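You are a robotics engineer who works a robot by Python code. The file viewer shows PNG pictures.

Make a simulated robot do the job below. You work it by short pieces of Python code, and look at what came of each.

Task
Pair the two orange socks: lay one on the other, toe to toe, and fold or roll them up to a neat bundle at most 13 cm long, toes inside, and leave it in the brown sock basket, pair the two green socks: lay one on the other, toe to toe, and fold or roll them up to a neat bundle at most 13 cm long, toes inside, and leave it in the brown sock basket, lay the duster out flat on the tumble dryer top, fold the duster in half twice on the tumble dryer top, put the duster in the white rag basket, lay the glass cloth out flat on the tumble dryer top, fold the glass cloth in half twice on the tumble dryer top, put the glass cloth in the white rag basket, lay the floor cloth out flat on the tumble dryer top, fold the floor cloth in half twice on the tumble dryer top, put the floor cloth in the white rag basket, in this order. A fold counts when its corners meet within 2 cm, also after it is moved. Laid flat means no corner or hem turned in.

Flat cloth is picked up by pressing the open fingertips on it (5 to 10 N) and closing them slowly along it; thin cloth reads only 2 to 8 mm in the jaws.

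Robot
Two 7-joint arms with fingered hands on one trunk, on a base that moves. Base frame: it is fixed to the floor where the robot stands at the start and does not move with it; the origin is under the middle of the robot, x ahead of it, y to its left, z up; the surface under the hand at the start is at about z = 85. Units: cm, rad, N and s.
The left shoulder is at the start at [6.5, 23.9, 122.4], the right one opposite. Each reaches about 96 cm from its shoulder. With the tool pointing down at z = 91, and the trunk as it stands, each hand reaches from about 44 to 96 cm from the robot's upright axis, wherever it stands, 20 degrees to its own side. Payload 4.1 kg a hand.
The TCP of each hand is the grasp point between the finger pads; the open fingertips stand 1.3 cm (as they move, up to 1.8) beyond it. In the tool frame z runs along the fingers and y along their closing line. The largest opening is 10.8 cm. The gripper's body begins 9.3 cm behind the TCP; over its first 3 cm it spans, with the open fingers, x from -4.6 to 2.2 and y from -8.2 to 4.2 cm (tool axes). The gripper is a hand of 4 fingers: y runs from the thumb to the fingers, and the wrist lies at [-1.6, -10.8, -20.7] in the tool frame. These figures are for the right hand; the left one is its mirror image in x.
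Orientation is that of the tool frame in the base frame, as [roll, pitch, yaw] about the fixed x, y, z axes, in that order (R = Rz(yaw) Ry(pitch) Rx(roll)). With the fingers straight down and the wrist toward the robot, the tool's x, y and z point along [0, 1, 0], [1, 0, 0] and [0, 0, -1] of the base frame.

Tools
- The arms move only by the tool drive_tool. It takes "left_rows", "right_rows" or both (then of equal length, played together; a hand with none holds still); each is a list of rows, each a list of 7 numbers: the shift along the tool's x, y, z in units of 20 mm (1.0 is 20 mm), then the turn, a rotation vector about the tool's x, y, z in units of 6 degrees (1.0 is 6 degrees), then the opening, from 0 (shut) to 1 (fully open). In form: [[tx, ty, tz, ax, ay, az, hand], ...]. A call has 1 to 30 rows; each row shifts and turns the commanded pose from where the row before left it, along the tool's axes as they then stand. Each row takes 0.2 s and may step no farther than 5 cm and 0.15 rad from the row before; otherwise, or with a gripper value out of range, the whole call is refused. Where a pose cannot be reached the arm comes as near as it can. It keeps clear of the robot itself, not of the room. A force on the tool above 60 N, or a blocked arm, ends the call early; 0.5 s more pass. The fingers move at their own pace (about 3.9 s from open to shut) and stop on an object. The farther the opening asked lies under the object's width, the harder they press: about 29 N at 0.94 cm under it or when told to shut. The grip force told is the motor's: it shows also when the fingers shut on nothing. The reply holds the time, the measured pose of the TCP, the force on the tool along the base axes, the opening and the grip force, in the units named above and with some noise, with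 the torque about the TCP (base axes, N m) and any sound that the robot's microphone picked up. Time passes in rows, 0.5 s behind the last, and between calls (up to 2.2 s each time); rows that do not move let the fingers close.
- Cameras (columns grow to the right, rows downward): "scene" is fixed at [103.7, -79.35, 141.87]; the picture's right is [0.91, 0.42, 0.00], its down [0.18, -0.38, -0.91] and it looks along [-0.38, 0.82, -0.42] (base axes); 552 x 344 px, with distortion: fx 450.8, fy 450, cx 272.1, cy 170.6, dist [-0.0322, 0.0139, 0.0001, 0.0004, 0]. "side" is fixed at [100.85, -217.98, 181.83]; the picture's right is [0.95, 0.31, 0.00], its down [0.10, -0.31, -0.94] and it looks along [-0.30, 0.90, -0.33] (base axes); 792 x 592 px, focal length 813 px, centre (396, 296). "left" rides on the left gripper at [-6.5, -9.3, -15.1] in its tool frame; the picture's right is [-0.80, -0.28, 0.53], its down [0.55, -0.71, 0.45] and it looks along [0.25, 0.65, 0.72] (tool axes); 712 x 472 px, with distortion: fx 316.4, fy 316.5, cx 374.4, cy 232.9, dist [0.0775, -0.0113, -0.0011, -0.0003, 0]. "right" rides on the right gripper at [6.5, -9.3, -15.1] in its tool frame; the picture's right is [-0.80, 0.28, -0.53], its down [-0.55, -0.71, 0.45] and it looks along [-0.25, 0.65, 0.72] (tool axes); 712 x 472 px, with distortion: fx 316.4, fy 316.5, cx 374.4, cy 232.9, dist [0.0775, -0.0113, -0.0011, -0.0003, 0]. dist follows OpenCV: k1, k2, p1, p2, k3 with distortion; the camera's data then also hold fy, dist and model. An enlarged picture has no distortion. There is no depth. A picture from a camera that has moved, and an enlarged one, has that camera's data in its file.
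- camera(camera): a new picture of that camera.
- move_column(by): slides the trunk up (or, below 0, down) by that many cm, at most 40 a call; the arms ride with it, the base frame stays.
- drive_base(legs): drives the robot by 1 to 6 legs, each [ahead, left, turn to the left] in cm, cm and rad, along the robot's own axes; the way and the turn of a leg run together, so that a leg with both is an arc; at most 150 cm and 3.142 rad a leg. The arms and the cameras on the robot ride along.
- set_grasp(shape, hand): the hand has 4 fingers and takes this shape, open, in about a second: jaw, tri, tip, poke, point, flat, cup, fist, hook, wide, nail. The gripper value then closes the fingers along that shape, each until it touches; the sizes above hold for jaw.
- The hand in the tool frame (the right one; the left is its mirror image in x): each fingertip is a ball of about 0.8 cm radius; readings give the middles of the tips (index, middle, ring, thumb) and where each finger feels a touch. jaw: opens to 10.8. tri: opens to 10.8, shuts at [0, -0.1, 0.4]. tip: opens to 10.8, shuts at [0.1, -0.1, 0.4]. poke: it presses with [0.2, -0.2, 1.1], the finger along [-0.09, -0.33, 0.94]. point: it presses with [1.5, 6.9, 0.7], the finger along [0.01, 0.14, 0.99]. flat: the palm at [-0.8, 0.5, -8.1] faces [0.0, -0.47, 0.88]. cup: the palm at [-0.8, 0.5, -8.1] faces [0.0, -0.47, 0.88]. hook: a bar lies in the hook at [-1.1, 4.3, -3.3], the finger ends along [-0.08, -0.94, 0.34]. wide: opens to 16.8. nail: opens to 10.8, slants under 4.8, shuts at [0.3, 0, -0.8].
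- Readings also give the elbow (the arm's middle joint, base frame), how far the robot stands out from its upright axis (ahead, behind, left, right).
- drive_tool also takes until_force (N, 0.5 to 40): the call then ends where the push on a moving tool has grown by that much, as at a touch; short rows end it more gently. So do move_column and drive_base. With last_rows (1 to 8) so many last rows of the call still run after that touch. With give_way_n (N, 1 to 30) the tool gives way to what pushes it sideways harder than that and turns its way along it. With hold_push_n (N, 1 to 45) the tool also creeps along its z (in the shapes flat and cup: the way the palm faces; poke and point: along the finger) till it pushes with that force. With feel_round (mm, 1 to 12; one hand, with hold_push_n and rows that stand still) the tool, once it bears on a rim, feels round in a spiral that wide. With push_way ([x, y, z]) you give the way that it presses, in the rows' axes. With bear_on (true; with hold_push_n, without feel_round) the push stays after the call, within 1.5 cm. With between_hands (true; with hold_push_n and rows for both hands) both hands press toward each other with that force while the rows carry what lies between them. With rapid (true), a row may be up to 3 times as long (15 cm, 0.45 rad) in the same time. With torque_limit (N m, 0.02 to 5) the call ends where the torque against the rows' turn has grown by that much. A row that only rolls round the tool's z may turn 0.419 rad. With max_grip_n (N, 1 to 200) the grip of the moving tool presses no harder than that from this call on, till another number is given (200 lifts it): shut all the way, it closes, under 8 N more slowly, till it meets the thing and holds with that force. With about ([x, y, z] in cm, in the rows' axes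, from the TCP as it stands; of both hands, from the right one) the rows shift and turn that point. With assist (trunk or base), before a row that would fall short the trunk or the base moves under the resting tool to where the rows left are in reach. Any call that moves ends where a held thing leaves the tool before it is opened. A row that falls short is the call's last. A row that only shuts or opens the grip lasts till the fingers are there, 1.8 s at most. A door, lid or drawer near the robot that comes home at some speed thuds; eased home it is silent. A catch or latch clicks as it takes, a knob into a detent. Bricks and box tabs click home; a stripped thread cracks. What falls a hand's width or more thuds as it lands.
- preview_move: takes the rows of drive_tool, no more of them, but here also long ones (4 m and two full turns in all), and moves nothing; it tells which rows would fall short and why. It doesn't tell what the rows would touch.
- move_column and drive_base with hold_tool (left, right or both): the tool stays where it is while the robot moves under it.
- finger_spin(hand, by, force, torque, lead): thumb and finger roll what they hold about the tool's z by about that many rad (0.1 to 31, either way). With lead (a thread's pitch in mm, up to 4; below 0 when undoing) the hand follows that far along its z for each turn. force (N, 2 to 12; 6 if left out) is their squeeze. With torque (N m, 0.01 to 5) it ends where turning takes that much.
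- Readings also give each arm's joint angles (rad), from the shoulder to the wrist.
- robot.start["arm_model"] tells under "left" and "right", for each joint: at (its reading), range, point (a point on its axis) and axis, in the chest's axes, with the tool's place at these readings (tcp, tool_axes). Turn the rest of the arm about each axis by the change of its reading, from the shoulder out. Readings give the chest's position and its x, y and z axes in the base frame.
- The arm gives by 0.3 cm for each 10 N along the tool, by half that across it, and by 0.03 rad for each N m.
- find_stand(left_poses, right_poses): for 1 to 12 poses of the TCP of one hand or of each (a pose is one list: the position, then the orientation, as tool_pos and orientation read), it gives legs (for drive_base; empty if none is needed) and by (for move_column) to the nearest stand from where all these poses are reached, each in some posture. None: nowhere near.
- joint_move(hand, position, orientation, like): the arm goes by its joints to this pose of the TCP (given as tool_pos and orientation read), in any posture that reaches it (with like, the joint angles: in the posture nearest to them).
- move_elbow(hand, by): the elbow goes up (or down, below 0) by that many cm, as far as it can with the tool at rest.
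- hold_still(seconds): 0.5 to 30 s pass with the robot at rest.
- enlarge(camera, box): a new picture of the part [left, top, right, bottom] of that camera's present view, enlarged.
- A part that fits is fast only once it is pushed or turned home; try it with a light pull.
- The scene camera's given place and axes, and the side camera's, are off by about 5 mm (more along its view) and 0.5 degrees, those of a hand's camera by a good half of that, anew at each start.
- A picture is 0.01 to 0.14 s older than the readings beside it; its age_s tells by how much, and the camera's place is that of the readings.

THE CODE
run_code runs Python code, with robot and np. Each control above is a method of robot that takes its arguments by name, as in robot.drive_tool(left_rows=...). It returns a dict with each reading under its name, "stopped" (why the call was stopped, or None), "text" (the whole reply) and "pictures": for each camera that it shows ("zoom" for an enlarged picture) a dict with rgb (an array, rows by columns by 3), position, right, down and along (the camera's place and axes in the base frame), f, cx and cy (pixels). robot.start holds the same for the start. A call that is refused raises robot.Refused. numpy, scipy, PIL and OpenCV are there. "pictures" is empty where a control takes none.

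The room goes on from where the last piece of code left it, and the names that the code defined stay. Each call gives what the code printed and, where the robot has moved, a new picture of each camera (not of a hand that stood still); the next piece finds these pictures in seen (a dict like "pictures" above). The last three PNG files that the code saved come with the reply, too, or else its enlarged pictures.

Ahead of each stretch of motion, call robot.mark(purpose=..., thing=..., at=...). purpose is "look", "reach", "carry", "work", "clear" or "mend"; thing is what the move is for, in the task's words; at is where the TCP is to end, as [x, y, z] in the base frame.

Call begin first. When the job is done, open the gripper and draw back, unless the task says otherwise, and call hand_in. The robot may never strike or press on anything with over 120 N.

Request:
begin()

```text
The code runs in /workdir/runs/start0.
time: 0.0
left_tool_pos: [43.03, 51.97, 116.71]
left_orientation: [-3.14, 0.002, 1.569]
left_contact_force: [0.0, 0.0, 0.0]
left_moment: [0.0, 0.0, 0.0]
left_width: 10.77
left_grasp_force: 0.0
left_shape: jaw
left_fingertips: [[-0.91, 6.05, 0.44], [1.04, 6.17, 0.39], [2.74, 6.22, 0.05], [0.7, -6.06, 0.21]]
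left_joint angles: [-0.215, 1.388, 0.801, 2.293, 1.478, -1.583, 0.538]
left_elbow: [5.3, 62.0, 117.5]
right_tool_pos: [58.73, 4.33, 110.85]
right_orientation: [-3.14, 0.002, 1.571]
right_contact_force: [0.0, 0.0, 0.0]
right_moment: [0.0, 0.0, 0.0]
right_width: 10.79
right_grasp_force: 0.1
right_shape: jaw
right_fingertips: [[0.93, 6.13, 0.39], [-1.01, 6.27, 0.4], [-2.89, 6.18, -0.04], [-0.71, -6.12, 0.25]]
right_joint angles: [1.684, 0.627, -1.211, 1.728, -2.0, 1.562, -1.702]
right_elbow: [46.0, -30.7, 132.6]
trunk travel left (down, up): [-73.0, 21.0]
robot x, y, heading: [0.4, 0.05, 0.005]
stands out: [67.0, 29.0, 70.0, 36.0]
chest position: [0.39, 0.25, 122.33]
chest axes: [[1.0, 0.0, -0.0032], [0.0, 1.0, -0.0021], [0.0032, 0.0021, 1.0]]
at 0 s; pictures: scene, right, left, side
```

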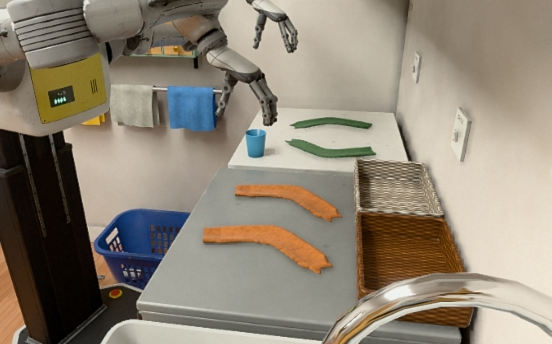

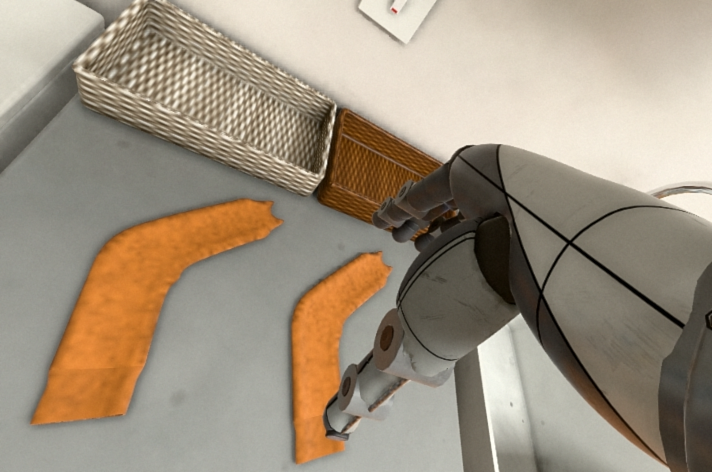

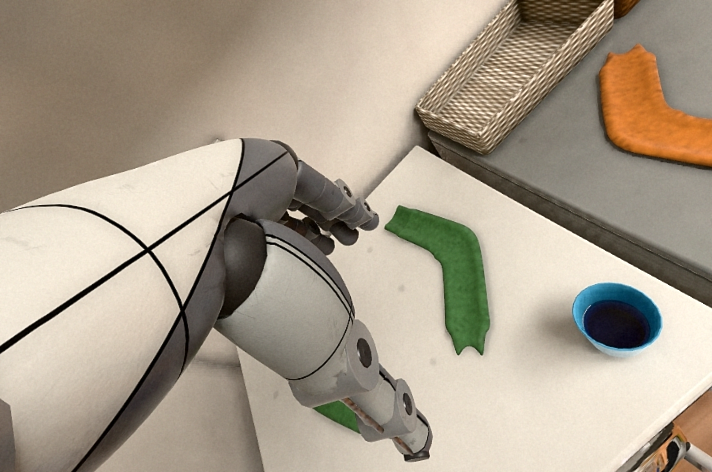

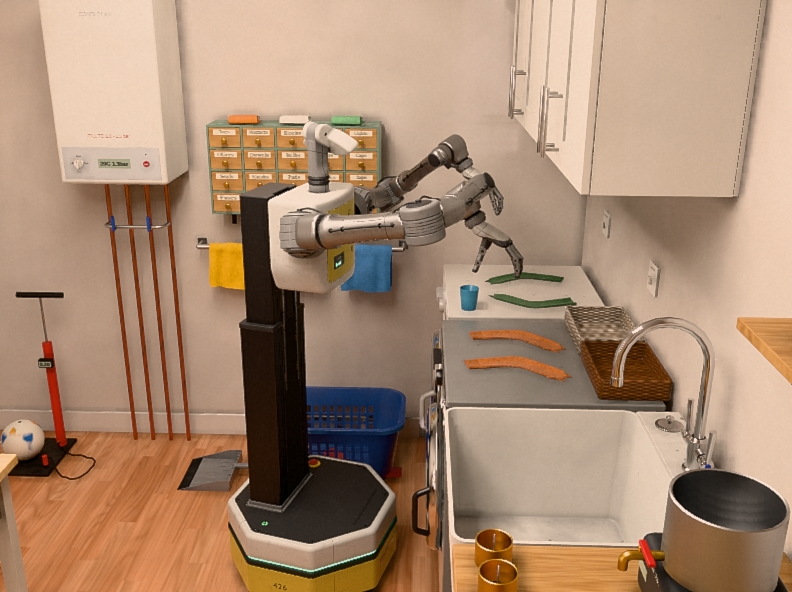

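```python
import numpy as np, cv2, json
from PIL import Image
print(robot.start.keys())
for k,v in robot.start['pictures'].items():
    print(k,{a:b for a,b in v.items() if a!='rgb'})
print(robot.start['arm_model'])
r=robot.enlarge(camera='side',box=[180,100,440,320])
Image.fromarray(r['pictures']['zoom']['rgb']).save('a.png')
r=robot.enlarge(camera='side',box=[420,240,700,450])
Image.fromarray(r['pictures']['zoom']['rgb']).save('b.png')
r=robot.enlarge(camera='scene',box=[60,20,260,160])
Image.fromarray(r['pictures']['zoom']['rgb']).save('c.png')
print({a:b for a,b in r['pictures']['zoom'].items() if a!='rgb'}, r['pictures']['zoom']['rgb'].shape)
```

```text
dict_keys(['stopped', 'text', 'time', 'left_tool_pos', 'left_orientation', 'left_contact_force', 'left_moment', 'left_width', 'left_grasp_force', 'left_shape', 'left_fingertips', 'left_joint angles', 'left_elbow', 'right_tool_pos', 'right_orientation', 'right_contact_force', 'right_moment', 'right_width', 'right_grasp_force', 'right_shape', 'right_fingertips', 'right_joint angles', 'right_elbow', 'trunk travel left (down, up)', 'robot x, y, heading', 'stands out', 'chest position', 'chest axes', 'pictures', 'arm_model'])
scene {'position': array([103.7 , -79.35, 141.87]), 'right': array([0.9081, 0.4188, 0.    ]), 'down': array([ 0.1774, -0.3846, -0.9059]), 'along': array([-0.3794,  0.8226, -0.4235]), 'f': 450.8, 'cx': 272.1, 'cy': 170.6, 'fy': 450.0, 'dist': array([-0.0322,  0.0139,  0.0001,  0.0004,  0.    ]), 'model': 'radial', 'age_s': 0.094}
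right {'position': array([ 49.38,  10.88, 125.99]), 'right': array([ 0.284 , -0.7974,  0.5325]), 'down': array([-0.7068, -0.5494, -0.4458]), 'along': array([ 0.648 , -0.2498, -0.7195]), 'f': 316.4, 'cx': 374.4, 'cy': 232.9, 'fy': 316.5, 'dist': array([ 0.0775, -0.0113, -0.0011, -0.0003,  0.    ]), 'model': 'radial', 'age_s': 0.028}
left {'position': array([ 33.71,  45.49, 131.94]), 'right': array([-0.2859, -0.7982, -0.5301]), 'down': array([-0.7063,  0.5495, -0.4465]), 'along': array([ 0.6477,  0.2467, -0.7209]), 'f': 316.4, 'cx': 374.4, 'cy': 232.9, 'fy': 316.5, 'dist': array([ 0.0775, -0.0113, -0.0011, -0.0003,  0.    ]), 'model': 'radial', 'age_s': 0.021}
side {'position': array([ 100.85, -217.98,  181.83]), 'right': array([0.9499, 0.3127, 0.    ]), 'down': array([ 0.1023, -0.3108, -0.945 ]), 'along': array([-0.2954,  0.8976, -0.3272]), 'f': 813.3, 'cx': 396.0, 'cy': 296.0, 'age_s': 0.044}
{'left': {'at': [-0.21555, 1.38736, 0.80093, 2.29249, 1.47794, -1.58232, 0.53756], 'range': [[-1.15192, 2.96706], [-0.40143, 2.56563], [-2.56563, 2.56563], [0.03491, 2.51327], [-2.86234, 2.86234], [-2.00713, 2.00713], [-3.00197, 3.00197]], 'point': [[6.61, 16.31, 0.09], [6.14, 23.66, 0.15], [5.01, 34.92, -1.81], [4.92, 61.76, -4.64], [13.53, 59.02, 1.68], [31.38, 53.07, 15.56], [34.71, 53.08, 11.18]], 'axis': [[0.001, -0.9547, -0.2975], [0.9775, 0.0636, -0.201], [0.0989, -0.9804, 0.1705], [0.5723, -0.0841, -0.8157], [-0.6764, 0.514, -0.5275], [-0.4086, -0.8578, -0.3119], [-0.605, -0.0013, 0.7962]], 'slides': [False, False, False, False, False, False, False], 'tcp': [42.28, 51.49, -5.1], 'tool_axes': [[0.001, 1.0, 0.0024], [1.0, -0.001, 0.004], [0.004, 0.0024, -1.0]]}, 'right': {'at': [1.68442, 0.62745, -1.21056, 1.72718, -2.00015, 1.56224, -1.70205], 'range': [[-1.15192, 2.96706], [-0.40143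, 2.56563], [-2.56563, 2.56563], [0.03491, 2.51327], [-2.86234, 2.86234], [-2.00713, 2.00713], [-3.00197, 3.00197]], 'point': [[6.61, -16.82, 0.02], [8.76, -23.47, 2.32], [19.56, -26.64, 4.62], [45.57, -31.0, 10.32], [49.78, -20.92, 11.8], [47.09, 2.19, 9.58], [50.43, 2.21, 5.21]], 'axis': [[-0.0009, -0.9559, 0.2936], [0.1164, -0.2917, -0.9494], [0.9401, -0.276, 0.2], [-0.2218, -0.0498, 0.9738], [0.1092, 0.9911, 0.0756], [-0.7887, 0.1327, -0.6003], [0.6059, 0.0025, -0.7956]], 'slides': [False, False, False, False, False, False, False], 'tcp': [58.02, 3.88, -11.05], 'tool_axes': [[-0.0001, 1.0, 0.003], [1.0, 0.0001, 0.0051], [0.0051, 0.003, -1.0]]}}
{'position': array([103.7 , -79.35, 141.87]), 'right': array([0.9081, 0.4188, 0.    ]), 'down': array([ 0.1774, -0.3846, -0.9059]), 'along': array([-0.3794,  0.8226, -0.4235]), 'f': 1102.3, 'cx': 552.6, 'cy': 372.4, 'age_s': 0.094} (347, 552, 3)
at 0 s; pictures: a.png, b.png, c.png
```

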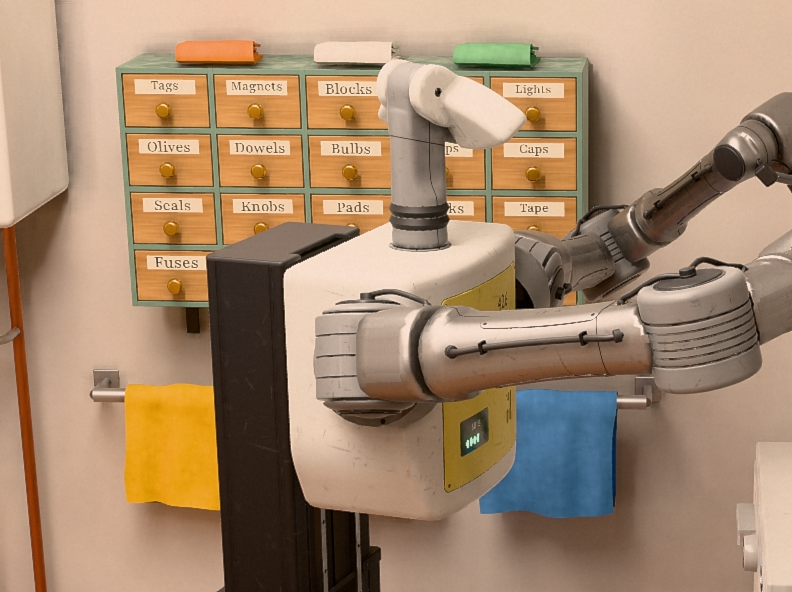

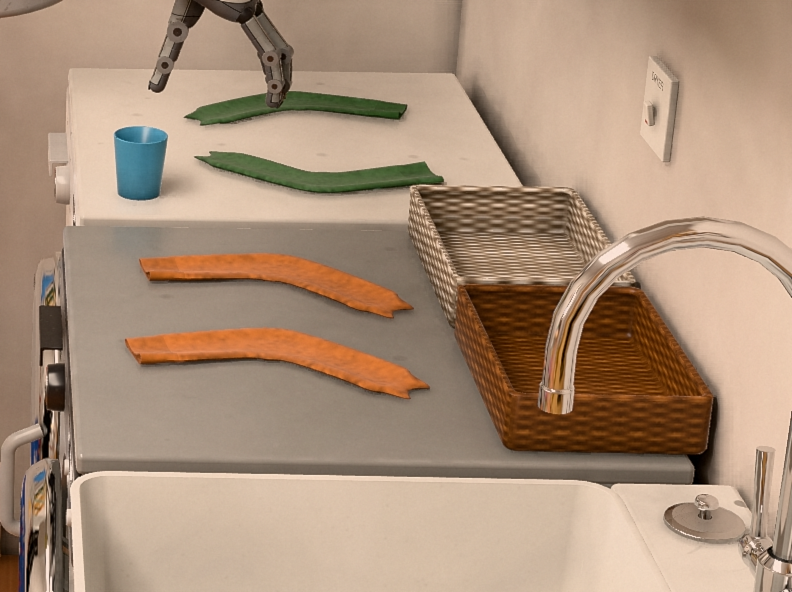

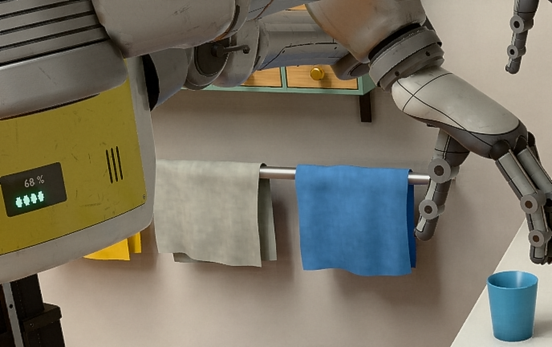

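```python
def zoom(cam,box,name=None):
    r=robot.enlarge(camera=cam,box=box)
    p=r['pictures']['zoom']
    if name: Image.fromarray(p['rgb']).save(name)
    return p
zoom('side',[380,270,520,560],'a.png')
zoom('scene',[380,30,500,180],'b.png')
zoom('left',[560,330,712,472],'c.png')
```

```text
at 0 s; pictures: a.png, b.png, c.png
```

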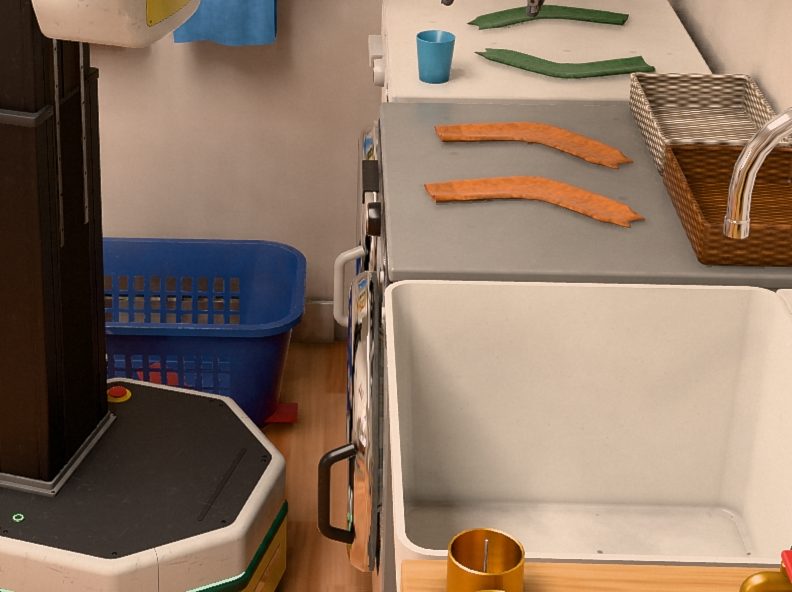

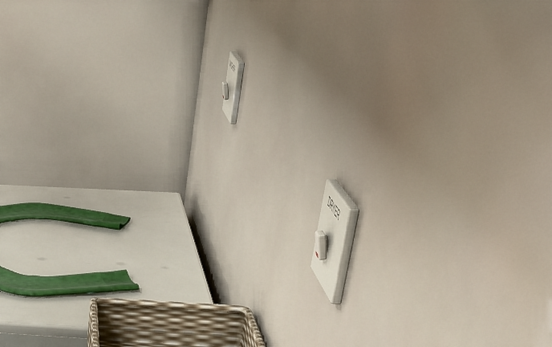

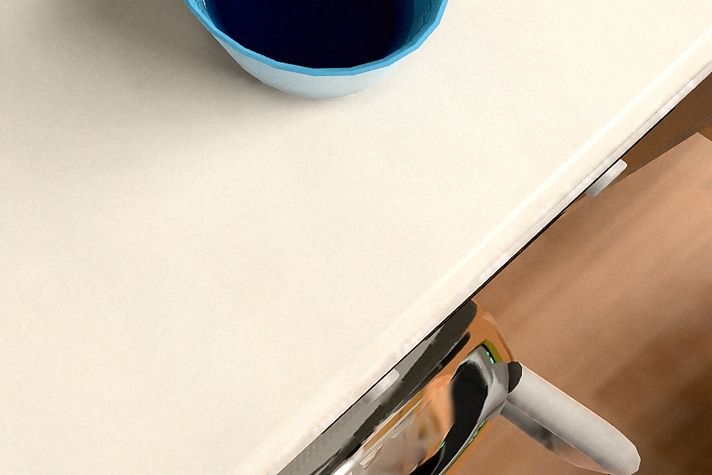

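```python
zoom('right',[10,170,410,472],'a.png')
zoom('left',[290,140,712,472],'b.png')
zoom('scene',[180,90,480,330],'c.png')
```

```text
at 0 s; pictures: a.png, b.png, c.png
```

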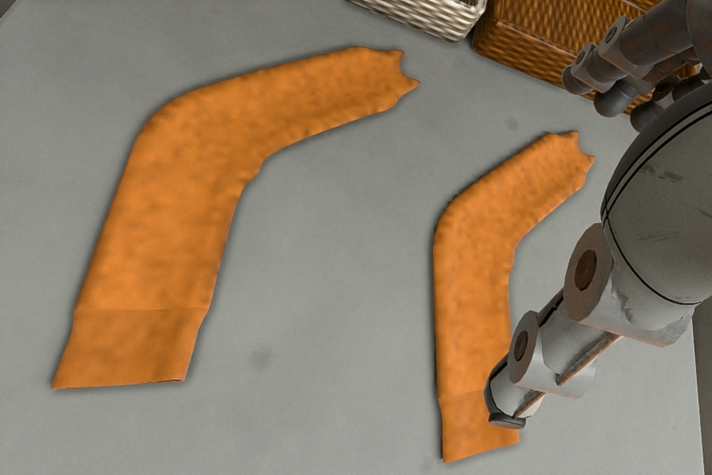

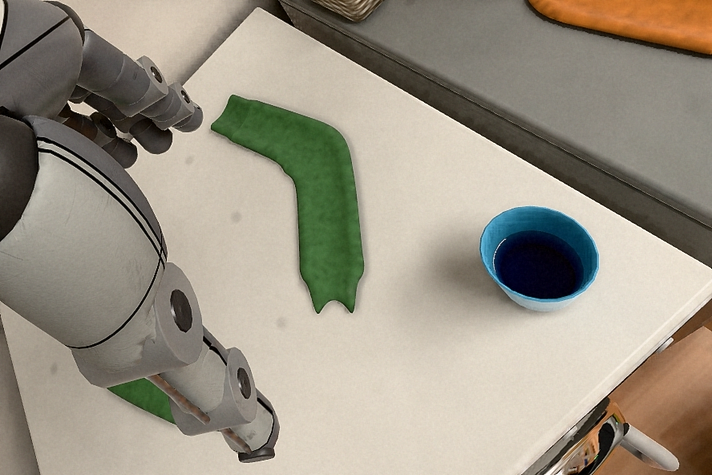

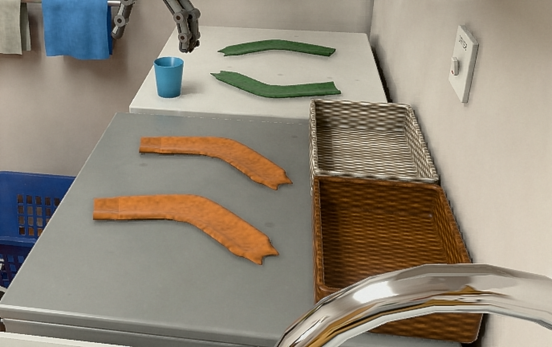

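```python
from scipy.spatial.transform import Rotation as Rot
from PIL import ImageDraw
def Kd(p):
    K=np.array([[p['f'],0,p['cx']],[0,p.get('fy',p['f']),p['cy']],[0,0,1.]])
    d=np.array(p.get('dist',np.zeros(5)),float)
    return K,d
def Rc(p): return np.array([p['right'],p['down'],p['along']],float)
def ray(p,uv):
    K,d=Kd(p)
    n=cv2.undistortPoints(np.array([[uv]],float),K,d)[0,0]
    v=Rc(p).T@np.array([n[0],n[1],1.]); return np.array(p['position'],float),v/np.linalg.norm(v)
def onz(p,uv,z):
    o,v=ray(p,uv); return o+v*(z-o[2])/v[2]
def ony(p,uv,y):
    o,v=ray(p,uv); return o+v*(y-o[1])/v[1]
def proj(p,P):
    K,d=Kd(p); P=np.atleast_2d(np.array(P,float))
    c=(P-np.array(p['position']))@Rc(p).T
    x=c[:,0]/c[:,2]; y=c[:,1]/c[:,2]; r2=x*x+y*y
    k1,k2,p1,p2,k3=d
    f=1+k1*r2+k2*r2*r2+k3*r2**3
    xd=x*f+2*p1*x*y+p2*(r2+2*x*x); yd=y*f+p1*(r2+2*y*y)+2*p2*x*y
    uv=np.stack([K[0,0]*xd+K[0,2],K[1,1]*yd+K[1,2]],1)
    uv[(c[:,2]<=0.1)|(r2>3.5)]=-1e4
    return uv
def tri(*obs):
    A=np.zeros((3,3));b=np.zeros(3);L=[]
    for p,uv in obs:
        o,v=ray(p,uv);M=np.eye(3)-np.outer(v,v);A+=M;b+=M@o;L.append((o,M))
    X=np.linalg.solve(A,b)
    return X,[round(float(np.linalg.norm(M@(X-o))),2) for o,M in L]
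def ortho(p,z,xr,yr,s=12,name=None,grid=5,marks=()):
    # picture: up = +x, left = +y
    H=int((xr[1]-xr[0])*s);W=int((yr[1]-yr[0])*s)
    X,Y=np.meshgrid(xr[1]-(np.arange(H)+.5)/s,yr[1]-(np.arange(W)+.5)/s,indexing='ij')
    uv=proj(p,np.stack([X.ravel(),Y.ravel(),np.full(X.size,z)],1)).astype(np.float32)
    im=cv2.remap(np.ascontiguousarray(p['rgb']),uv[:,0].reshape(H,W),uv[:,1].reshape(H,W),cv2.INTER_CUBIC)
    raw=im.copy()
    if grid:
        ov=im.copy()
        for x in np.arange(np.ceil(xr[0]/grid)*grid,xr[1],grid):
            r=int((xr[1]-x)*s);cv2.line(ov,(0,r),(W,r),(255,255,255),1)
        for y in np.arange(np.ceil(yr[0]/grid)*grid,yr[1],grid):
            c=int((yr[1]-y)*s);cv2.line(ov,(c,0),(c,H),(255,255,255),1)
        im=cv2.addWeighted(ov,.3,im,.7,0)
        for x in np.arange(np.ceil(xr[0]/grid)*grid,xr[1],grid):
            r=int((xr[1]-x)*s);cv2.putText(im,'%d'%x,(2,r+4),0,.42,(255,0,0),1)
        for y in np.arange(np.ceil(yr[0]/grid)*grid,yr[1],grid):
            c=int((yr[1]-y)*s);cv2.putText(im,'%d'%y,(c-10,12),0,.42,(255,0,0),1)
    for m in marks:
        cv2.circle(im,(int((yr[1]-m[1])*s),int((xr[1]-m[0])*s)),3,(255,0,255),-1)
    if name: Image.fromarray(im).save(name)
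    return im if grid else raw
S=robot.start['pictures']
print(tri((S['right'],(31,423)),(S['scene'],(235,186)),(S['side'],(469.5,331.5))))
print(tri((S['right'],(297,463)),(S['scene'],(204,228)),(S['side'],(464,360))))
print(tri((S['right'],(283,221)),(S['scene'],(329,222)),(S['side'],(558.5,352))))
print(tri((S['left'],(481,354)),(S['scene'],(286,141)),(S['side'],(489,295.5))))
print(tri((S['left'],(399,205)),(S['scene'],(376,153)),(S['side'],(577,304))))
ortho(S['right'],85.3,(35,105),(-35,35),12,'a.png')
ortho(S['left'],85.3,(35,105),(20,100),11,'b.png')
ortho(S['scene'],85.3,(35,110),(-35,100),8,'c.png');
```

```text
(array([48.23457966, 17.11343771, 86.18920646]), [0.42, 0.78, 0.7])
(array([51.96519936, -4.77367821, 86.00618564]), [0.42, 0.61, 0.73])
(array([77.14001573, 10.7030996 , 85.64239905]), [0.22, 0.75, 0.66])
(array([46.65671719, 53.9881238 , 85.9433819 ]), [0.59, 0.91, 0.75])
(array([77.73228947, 54.3657933 , 86.34781178]), [0.51, 0.66, 0.53])
at 0 s; pictures: a.png, b.png, c.png
```

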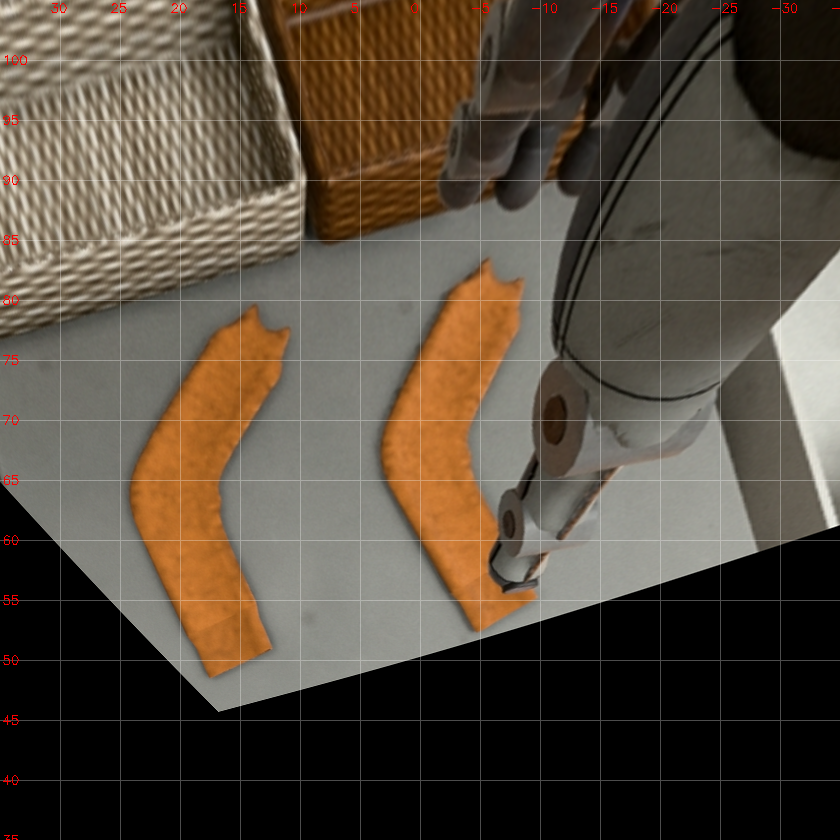

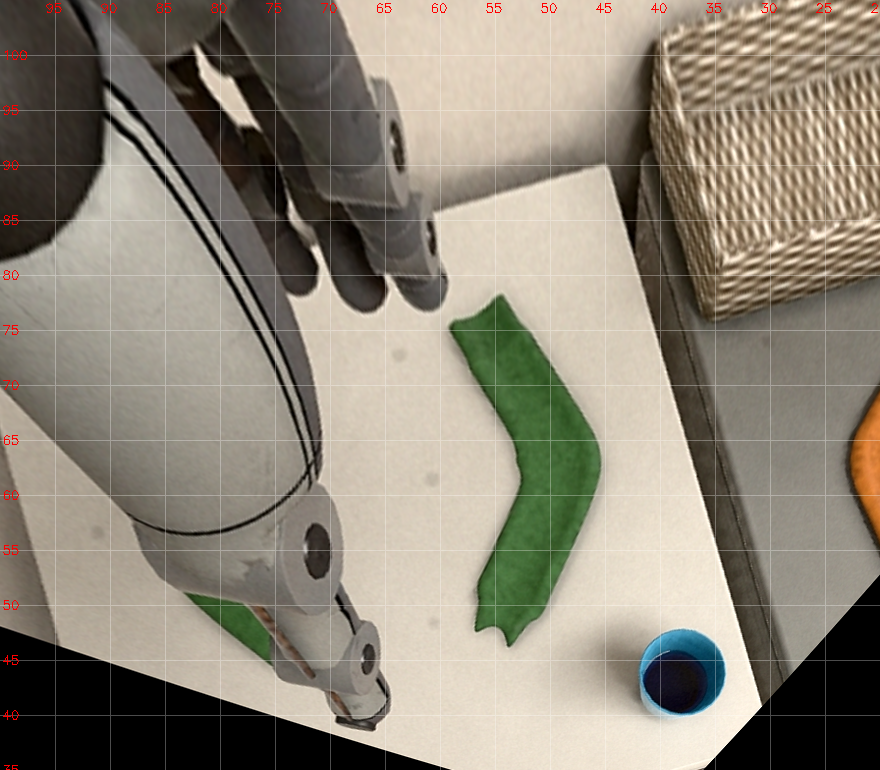

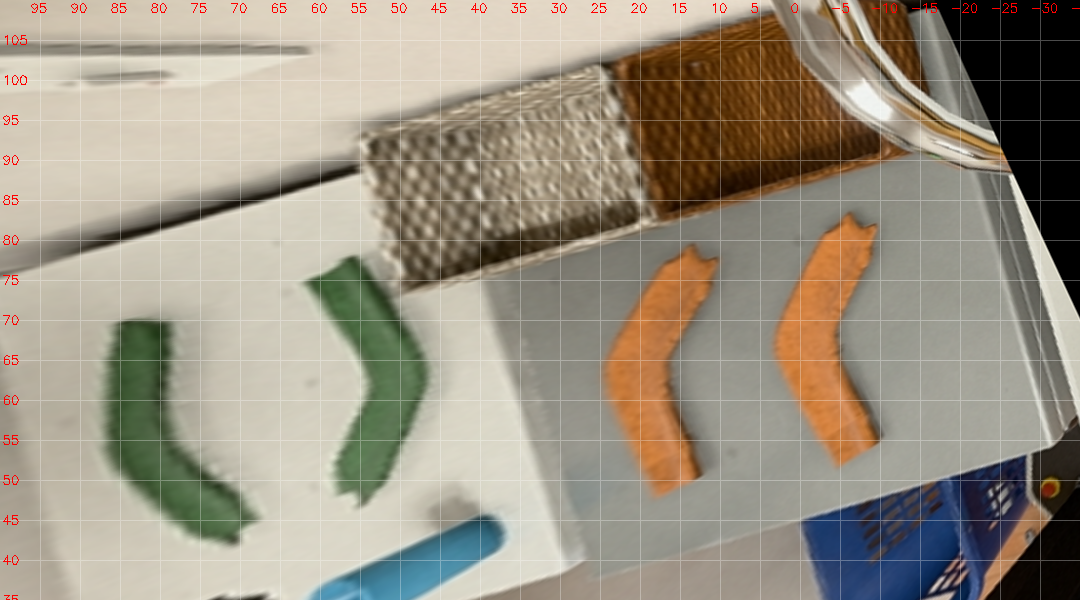

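```python
# room direction from edges
for cam,pts in [('scene',[(138,303),(221,168)]),('side',[(444,405),(443,320)]),('left',[(418,146),(712,314)]),('left',[(712,360),(590,470)]),('left',[(418,146),(368,195)])]:
    a,b=[onz(S[cam],q,85.3) for q in pts]; d=b-a
    print(cam,a.round(1),b.round(1),np.degrees(np.arctan2(d[1],d[0]))%90)
zs=zoom('scene',[70,70,240,145],'a.png'); zd=zoom('side',[185,215,425,310],'b.png')
zl=zoom('side',[150,360,450,592],'c.png')
```

```text
scene [ 54.7 -31.6  85.3] [38.3 25.8 85.3] 15.957109427950243
side [ 52.9 -32.   85.3] [36.3 28.5 85.3] 15.329489627731888
left [89.3 44.6 85.3] [40.3 31.1 85.3] 15.424851428649845
left [36.9 34.2 85.3] [32.5 49.6 85.3] 16.103542471200925
left [89.3 44.6 85.3] [86.1 59.5 85.3] 12.203019656548975
at 0 s; pictures: a.png, b.png, c.png
```

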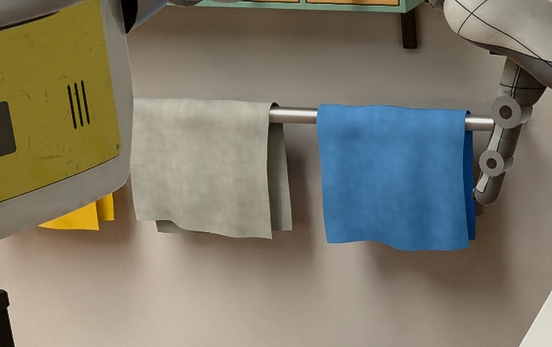

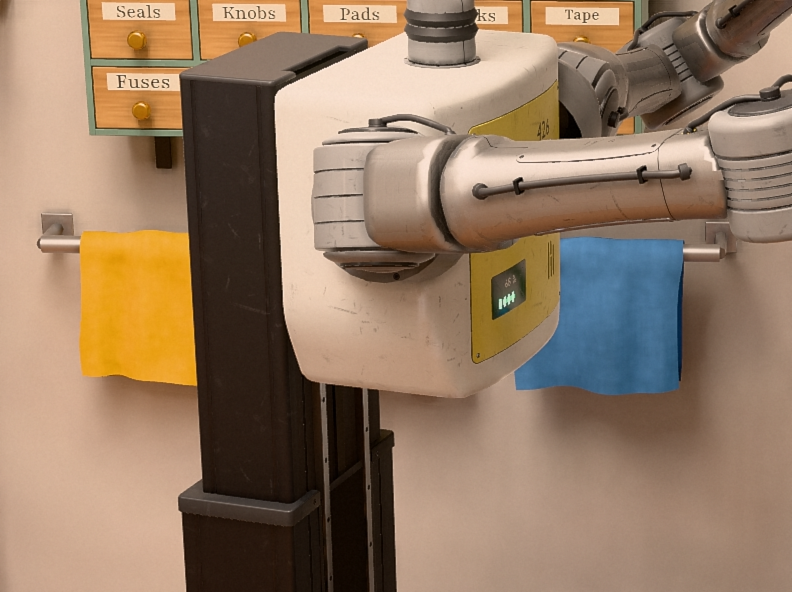

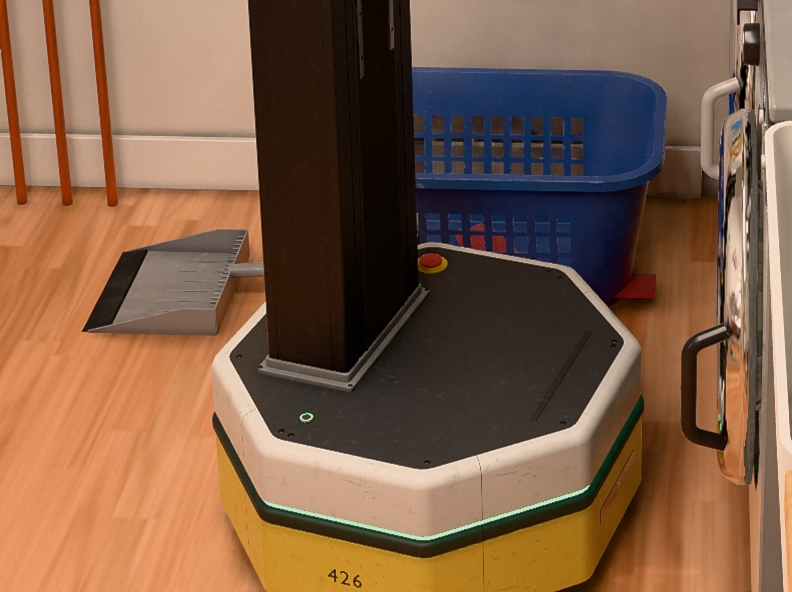

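```python
TH=np.radians(15.6)
RM=Rot.from_euler('z',TH).as_matrix()   # room -> base
def B(p): return RM@np.array(p,float)
def Rm(p): return RM.T@np.array(p,float)
def rc(p):
    q=dict(p)
    for k in ('position','right','down','along'): q[k]=RM.T@np.array(p[k],float)
    return q
R0={k:rc(v) for k,v in S.items()}
zs_,zd_,zl_=rc(zs),rc(zd),rc(zl)
np.set_printoptions(precision=2,suppress=True,linewidth=160)
print('blue front bottom right',tri((zs_,(469,247)),(zd_,(678,392))))
print('blue front bottom left',tri((zs_,(327,242)),(zd_,(516,390))))
print('blue top right',tri((zs_,(467,108)),(zd_,(683,240))))
print('wall/floor',onz(zl_,(150,188),0),onz(zl_,(690,197),0))
print('dustpan',onz(zl_,(84,331),0),onz(zl_,(217,333),0),onz(zl_,(248,255),0))
print('red',onz(zl_,(655,298),0),'basket foot',onz(zl_,(612,302),0))
print('basket rim',tri((R0['scene'],(190,214)),(R0['side'],(401,391))),tri((R0['scene'],(128,210)),(R0['side'],(310,386))))
for nm,cam,q in [('dryer FR','scene',(138,303)),('dryer FL','scene',(221,168)),('dryer FR','side',(444,404)),('dryer FL','side',(443,320)),('dryer BR','side',(664,403)),('washer BR','left',(418,146)),('washer BL','scene',(393,112)),('washer FL','side',(444,265))]:
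    print(nm,onz(R0[cam],q,85.3))
print('cup',onz(R0['scene'],(256,155),85.2),tri((R0['scene'],(256,132)),(R0['left'],(617,316)),(R0['side'],(469.5,287.5))))
print('white basket rim',tri((R0['right'],(74,66)),(R0['scene'],(355,161))),tri((R0['right'],(336,103)),(R0['scene'],(444,215))))
for nm,q in [('w FL',(355,161)),('w BL',(424,163)),('w FR',(357,210)),('w BR',(444,214)),('b FL',(357,213)),('b BL',(445,218))]:
    print(nm,onz(R0['scene'],q,92.5))
print('cupboard bottom',R0['side']['position'])
ortho(R0['right'],85.6,(40,105),(-50,15),12,'a.png')
ortho(R0['scene'],85.6,(40,110),(-50,85),8,'c.png');
ortho(R0['side'],85.6,(40,110),(-50,85),8,'b.png');
```

```text
blue front bottom right (array([21.65, 82.8 , 72.3 ]), [0.54, 0.54])
blue front bottom left (array([ 1.36, 80.91, 72.73]), [0.7, 0.7])
blue top right (array([22.16, 84.17, 91.87]), [0.46, 0.46])
wall/floor [-64.86  90.56   0.  ] [32.24 91.71  0.  ]
dustpan [-62.79  44.04   0.  ] [-41.58  44.43   0.  ] [-42.03  68.3    0.  ]
red [27.32 57.92  0.  ] basket foot [20.39 56.39  0.  ]
basket rim (array([27.25, 30.1 , 55.63]), [2.71, 2.71]) (array([-8.35, 49.78, 45.19]), [0.5, 0.5])
dryer FR [ 44.21 -45.16  85.3 ]
dryer FL [43.84 14.53 85.3 ]
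dryer FR [ 42.31 -44.46  85.3 ]
dryer FL [42.6  17.64 85.3 ]
dryer BR [100.09 -41.23  85.3 ]
washer BR [98.04 18.98 85.3 ]
washer BL [99.38 79.49 85.3 ]
washer FL [43.57 80.89 85.3 ]
cup [52.26 26.22 85.2 ] (array([51.57, 26.56, 93.35]), [0.86, 0.74, 0.53])
white basket rim (array([83.4 , 15.31, 90.36]), [0.38, 0.38]) (array([102.5 , -13.17,  90.62]), [0.06, 0.06])
w FL [82.95  9.6  92.5 ]
w BL [101.32  11.23  92.5 ]
w FR [ 83.24 -17.17  92.5 ]
w BR [101.75 -15.97  92.5 ]
b FL [ 83.23 -18.48  92.5 ]
b BL [101.66 -17.67  92.5 ]
cupboard bottom [  38.52 -237.07  181.83]
at 0 s; pictures: a.png, c.png, b.png
```

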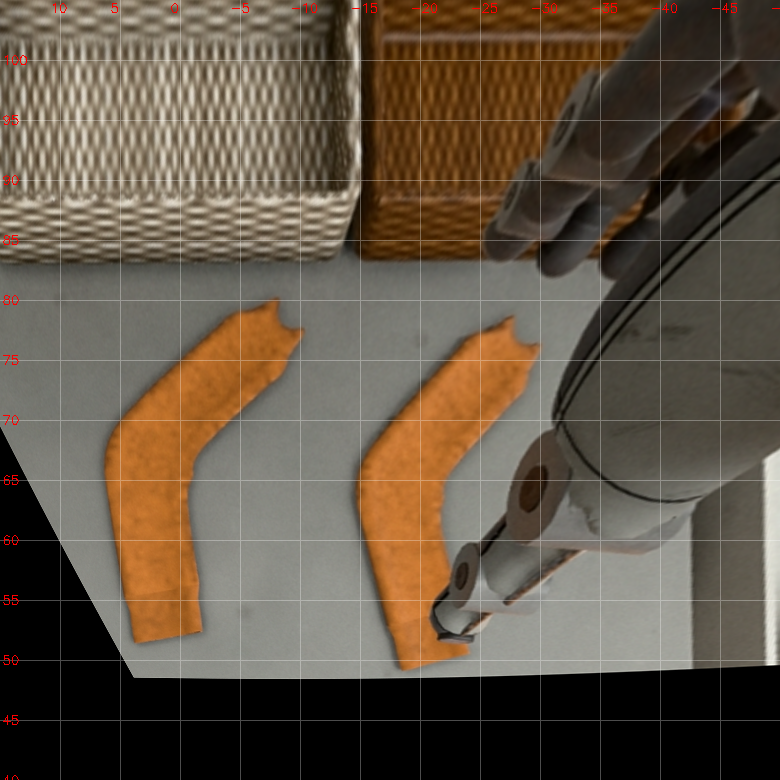

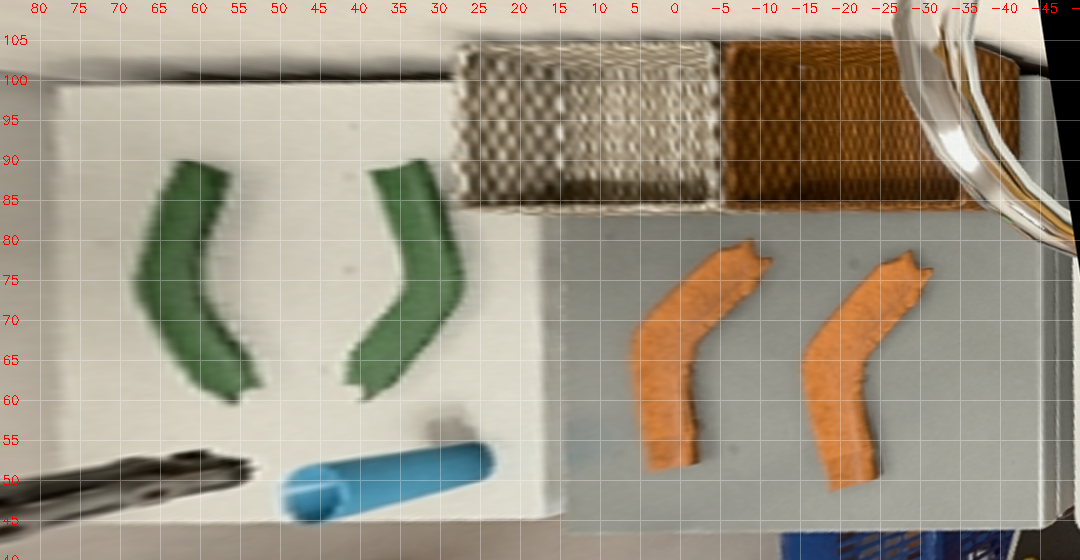

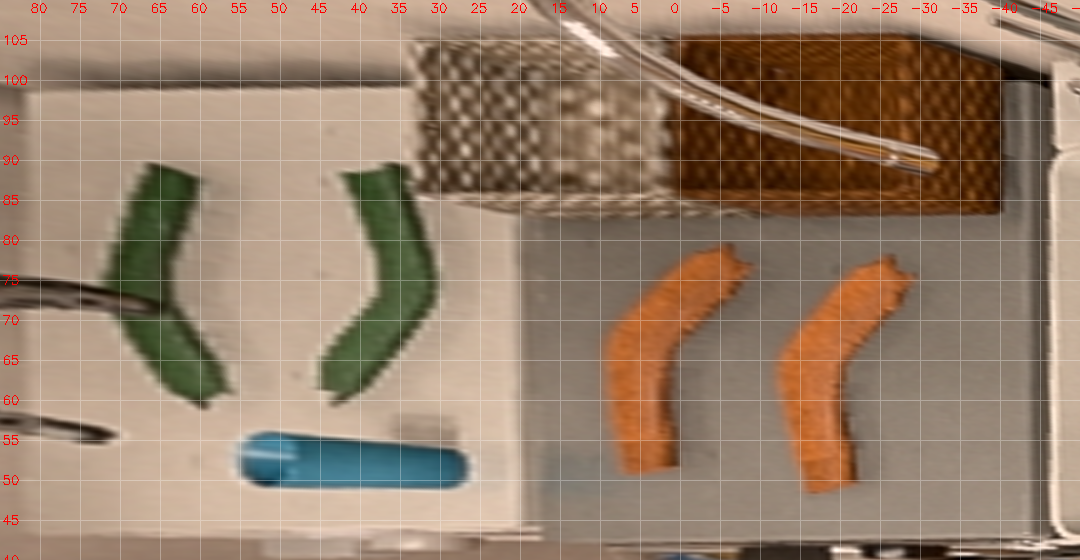

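```python
def onx(p,uv,x):
    o,v=ray(p,uv); return o+v*(x-o[0])/v[0]
c=onx(R0['side'],(738,196),103); print('cupboard back corner',c, 'front',ony(R0['side'],(587,194),c[1]), 'far front', onz(R0['side'],(512,116),c[2]))
print('tap',tri((R0['scene'],(490,285)),(R0['side'],(668,322))))
from scipy.spatial.transform import Slerp
ST={'r':robot.start}
def upd(r):
    ST['r']=r; return r
def pose(h,r=None):
    r=r or ST['r']
    return Rm(r[h+'_tool_pos']), RM.T@Rot.from_euler('xyz',r[h+'_orientation']).as_matrix()
def ori(psi,pitch=0,roll=0):
    # psi: heading of thumb->fingers (deg, room). pitch>0: tool z leans toward +y_tool ; roll>0: tool z leans toward +x_tool
    a=np.radians(psi)
    R=np.array([[-np.sin(a),np.cos(a),0],[np.cos(a),np.sin(a),0],[0,0,-1.]]).T
    return R@Rot.from_euler('x',-pitch,degrees=True).as_matrix()@Rot.from_euler('y',roll,degrees=True).as_matrix()
def hv(psi): a=np.radians(psi); return np.array([np.cos(a),np.sin(a),0.])
WMAX=10.8
GRIP={'left':1.0,'right':1.0}
def torows(p0,R0_,P,Rs,G):
    rows=[];p,R=p0,R0_
    for q,Q,g in zip(P,Rs,G):
        t=R.T@(q-p)/2.0; w=np.degrees(Rot.from_matrix(R.T@Q).as_rotvec())/6
        rows.append([float(x) for x in (*t,*w,np.clip(g,0,1))]); p,R=q,Q
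    return rows
def blend(pts,rad):
    # polyline with rounded corners -> dense points and waypoint parameter
    pts=[np.array(p,float) for p in pts]; out=[pts[0]];par=[0.]
    n=len(pts)
    for i in range(1,n-1):
        a,b,c=pts[i-1],pts[i],pts[i+1]
        la,lc=np.linalg.norm(a-b),np.linalg.norm(c-b)
        fa=min(rad/max(la,1e-6),.5 if i>1 else .8); fc=min(rad/max(lc,1e-6),.5 if i<n-2 else .8)
        s=b+(a-b)*fa; e=b+(c-b)*fc
        for t in np.linspace(0,1,13):
            out.append((1-t)**2*s+2*t*(1-t)*b+t*t*e); par.append((1-t)**2*(i-fa)+2*t*(1-t)*i+t*t*(i+fc))
    out.append(pts[-1]);par.append(n-1.)
    return np.array(out),np.array(par)
def ease(n,ramp=2):
    w=np.array([min(1,(i+1)/(ramp+1),(n-i)/(ramp+1)) for i in range(n)]); return np.cumsum(w)/w.sum()
def plan(h,wps,v=3.5,wv=7.5,rad=6,n=None,start=None,ramp=2):
    # wps: list of (pos,R or None,width cm or None)
    p0,Q0=start or pose(h)
    Ps=[p0];Qs=[Q0];Gs=[GRIP[h]]
    for w in wps:
        Ps.append(np.array(w[0],float)); Qs.append(w[1] if len(w)>1 and w[1] is not None else Qs[-1]); Gs.append(w[2]/WMAX if len(w)>2 and w[2] is not None else Gs[-1])
    D,par=blend(Ps,rad)
    tt=np.linspace(0,len(Ps)-1,400)
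    DP=np.stack([np.interp(tt,par,D[:,k]) for k in range(3)],1)
    sl=Slerp(np.arange(len(Ps)),Rot.from_matrix(np.array(Qs))); DR=sl(tt)
    dl=np.linalg.norm(np.diff(DP,axis=0),axis=1)/v; da=np.degrees((DR[:-1].inv()*DR[1:]).magnitude())/wv
    cost=np.r_[0,np.cumsum(np.maximum(dl,da)+1e-6)]
    nn=max(1,int(np.ceil(cost[-1]+ramp)))
    if n is None: n=nn
    ts=np.interp(ease(n,ramp)*cost[-1],cost,tt)
    P=np.stack([np.interp(ts,par,D[:,k]) for k in range(3)],1)
    Q=sl(np.clip(ts,0,len(Ps)-1)).as_matrix()
    G=[Gs[min(int(np.ceil(t-1e-9)),len(Gs)-1)] for t in ts]
    return torows(p0,Q0,P,Q,G),nn
def plan2(left=None,right=None,**k):
    W={'left':left,'right':right}; W={a:b for a,b in W.items() if b}
    n=k.pop('n',None) or max(plan(h,w,**k)[1] for h,w in W.items())
    return {h+'_rows':plan(h,w,n=n,**k)[0] for h,w in W.items()}
def rep(r=None,hs=('left','right')):
    r=r or ST['r']
    for h in hs:
        p,R=pose(h,r)
        print(h,'p',p,'psi %.1f'%np.degrees(np.arctan2(R[1,1],R[0,1])),'z',R[:,2],'w',r[h+'_width'],'gf',r[h+'_grasp_force'],'F',Rm(r[h+'_contact_force']),'elb',Rm(r[h+'_elbow']).round(0),'q',np.array(r[h+'_joint angles']))
    if r.get('stopped'): print('STOPPED',r['stopped'])
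def run(rows,quiet=False,**k):
    n=len(next(iter(rows.values())))
    m=int(np.ceil(n/30)); sz=int(np.ceil(n/m))
    for i in range(0,n,sz):
        r=upd(robot.drive_tool(**{a:b[i:i+sz] for a,b in rows.items()},**k))
        for a,b in rows.items(): GRIP[a.split('_')[0]]=b[i:i+sz][-1][6]
        if r['stopped']: break
    if not quiet:
        rep(r,[a.split('_')[0] for a in rows])
        for l in r['text'].split('\n'):
            if any(s in l.lower() for s in ('short','sound','heard','touch','slip','left the')): print('  >',l)
    return r
def prev(left=None,right=None):
    rows=plan2(left,right)
    n=len(next(iter(rows.values())))
    if n>30: rows=plan2(left,right,n=30)
    r=robot.preview_move(**rows); print(n,'rows:',r['text'][:900]); return r
def mark(purpose,thing,at): robot.mark(purpose=purpose,thing=thing,at=[float(x) for x in B(at)])
def cam(name): return rc(robot.camera(camera=name)['pictures'][name])
rep()
toeA=np.array([75.3,-4.9,0]); cufA=np.array([55.2,1.4,0])
Z=lambda p,z: np.array([p[0],p[1],z],float)
r=prev(left=[(Z(toeA,100)+[-5,10,0],ori(-45),4.5),(Z(toeA,88),)],right=[(Z(cufA,100),ori(20),4.5),(Z(cufA,88),)])
print(r.keys())
```

```text
cupboard back corner [103.   -64.58 145.56] front [ 71.36 -64.58 145.68] far front [ 68.03  77.21 145.56]
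tap (array([ 88.1 , -78.67, 122.33]), [0.92, 0.92])
left p [ 55.42  38.48 116.71] psi -15.7 z [-0. -0. -1.] w 10.77 gf 0.0 F [0. 0. 0.] elb [ 22.  58. 117.] q [-0.21  1.39  0.8   2.29  1.48 -1.58  0.54]
right p [ 57.73 -11.62 110.85] psi -15.6 z [-0. -0. -1.] w 10.79 gf 0.1 F [0. 0. 0.] elb [ 36. -42. 133.] q [ 1.68  0.63 -1.21  1.73 -2.    1.56 -1.7 ]
19 rows: every row is in reach
left fingertips at the last pose, as now bent (base frame): [[78.6, 11.7, 87.7], [79.6, 13.3, 87.7], [80.5, 14.9, 88.1], [68.7, 19.1, 87.9]]
right fingertips at the last pose, as now bent (base frame): [[57.1, 20.4, 87.7], [58.3, 18.9, 87.7], [59.4, 17.4, 88.1], [48.1, 12.0, 87.9]]
dict_keys(['stopped', 'text', 'every row is in reach', 'left fingertips at the last pose, as now bent (base frame)', 'right fingertips at the last pose, as now bent (base frame)', 'pictures'])
at 0 s; pictures: scene, side
```

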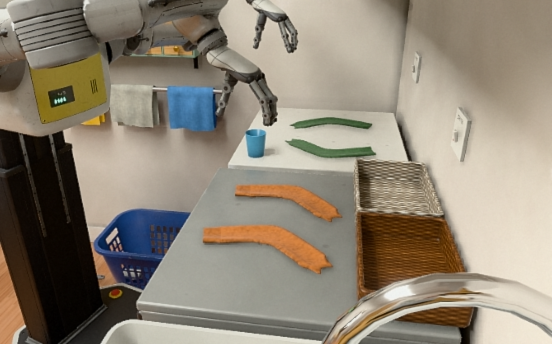

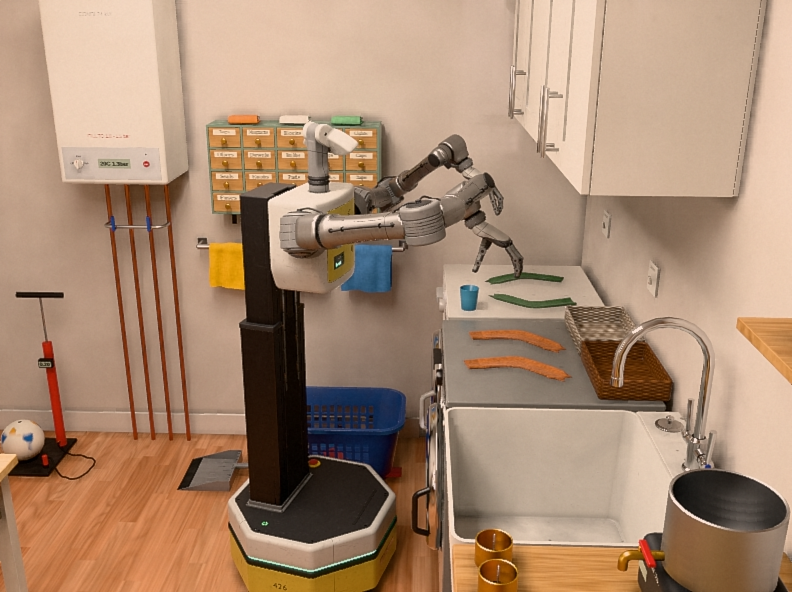

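```python
toeB=np.array([73.6,-25.0,0]); cufB=np.array([53.0,-20.6,0])
r=prev(left=[(Z(toeA,100)+[-5,10,0],ori(-45),4.5),(Z(toeA,88),),(Z(toeB,92),ori(-43)),(Z(toeB,87),)],right=[(Z(cufA,100),ori(10),4.5),(Z(cufA,88),),(Z(cufB,92),ori(14)),(Z(cufB,87),)])
if 'every row' in r['text']:
    mark('reach','orange socks',Z(toeA,93))
    r=run(plan2(left=[(Z(toeA,104)+[-3,8,0],ori(-45),4.5),(Z(toeA,93),)],right=[(Z(cufA,102),ori(10),4.5),(Z(cufA,93),)]))
    print(r['text'])
```

```text
25 rows: every row is in reach
left fingertips at the last pose, as now bent (base frame): [[82.6, -7.9, 86.7], [83.5, -6.3, 86.7], [84.4, -4.7, 87.1], [72.5, -0.9, 86.9]]
right fingertips at the last pose, as now bent (base frame): [[61.4, -1.9, 86.7], [62.4, -3.5, 86.7], [63.3, -5.0, 87.1], [51.5, -9.3, 86.8]]
left p [75.24 -4.85 93.07] psi -44.8 z [-0. -0. -1.] w 4.58 gf 0.0 F [-0.49 -1.01 -0.1 ] elb [ 48.  31. 108.] q [ 0.9   0.73 -0.82  1.68  0.87 -1.16  0.46]
right p [55.23  1.41 92.95] psi 9.9 z [ 0.  0. -1.] w 4.42 gf 0.2 F [ 1.98 -1.07 -0.6 ] elb [ 40. -34. 121.] q [ 1.48  0.33 -1.38  1.68 -2.29  1.26 -1.81]
time: 4.8
left_tool_pos: [73.77, 15.56, 93.07]
left_orientation: [3.14, 0.002, 1.061]
left_contact_force: [-0.2, -1.1, -0.1]
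left_moment: [-0.15, -0.16, 0.01]
left_width: 4.58
left_grasp_force: 0.0
left_shape: jaw
left_fingertips: [[-0.91, 3.05, 0.48], [0.97, 3.0, 0.34], [2.64, 3.07, 0.02], [0.31, -3.12, 0.28]]
left_joint angles: [0.897, 0.726, -0.82, 1.677, 0.869, -1.159, 0.463]
left_elbow: [38.1, 42.9, 107.8]
right_tool_pos: [52.82, 16.21, 92.95]
right_orientation: [3.14, -0.004, 2.016]
right_contact_force: [2.2, -0.5, -0.6]
right_moment: [0.19, 0.25, 0.0]
right_width: 4.42
right_grasp_force: 0.2
right_shape: jaw
right_fingertips: [[0.77, 2.99, 0.39], [-0.97, 2.99, 0.45], [-2.69, 3.1, -0.04], [-0.28, -2.93, 0.35]]
right_joint angles: [1.484, 0.332, -1.379, 1.684, -2.292, 1.258, -1.813]
right_elbow: [47.4, -22.3, 121.4]
left joints allow a turn about the tool's z of: [1.571, -0.698]
right joints allow a turn about the tool's z of: [0.873, -0.698]
trunk travel left (down, up): [-73.0, 21.0]
robot x, y, heading: [0.4, 0.05, 0.005]
stands out: [81.0, 29.0, 51.0, 31.0]
chest position: [0.58, 0.16, 122.63]
chest axes: [[1.0, 0.0, -0.0047], [0.0, 1.0, -0.0013], [0.0047, 0.0013, 1.0]]
at 5 s; pictures: scene, right, left, side
```

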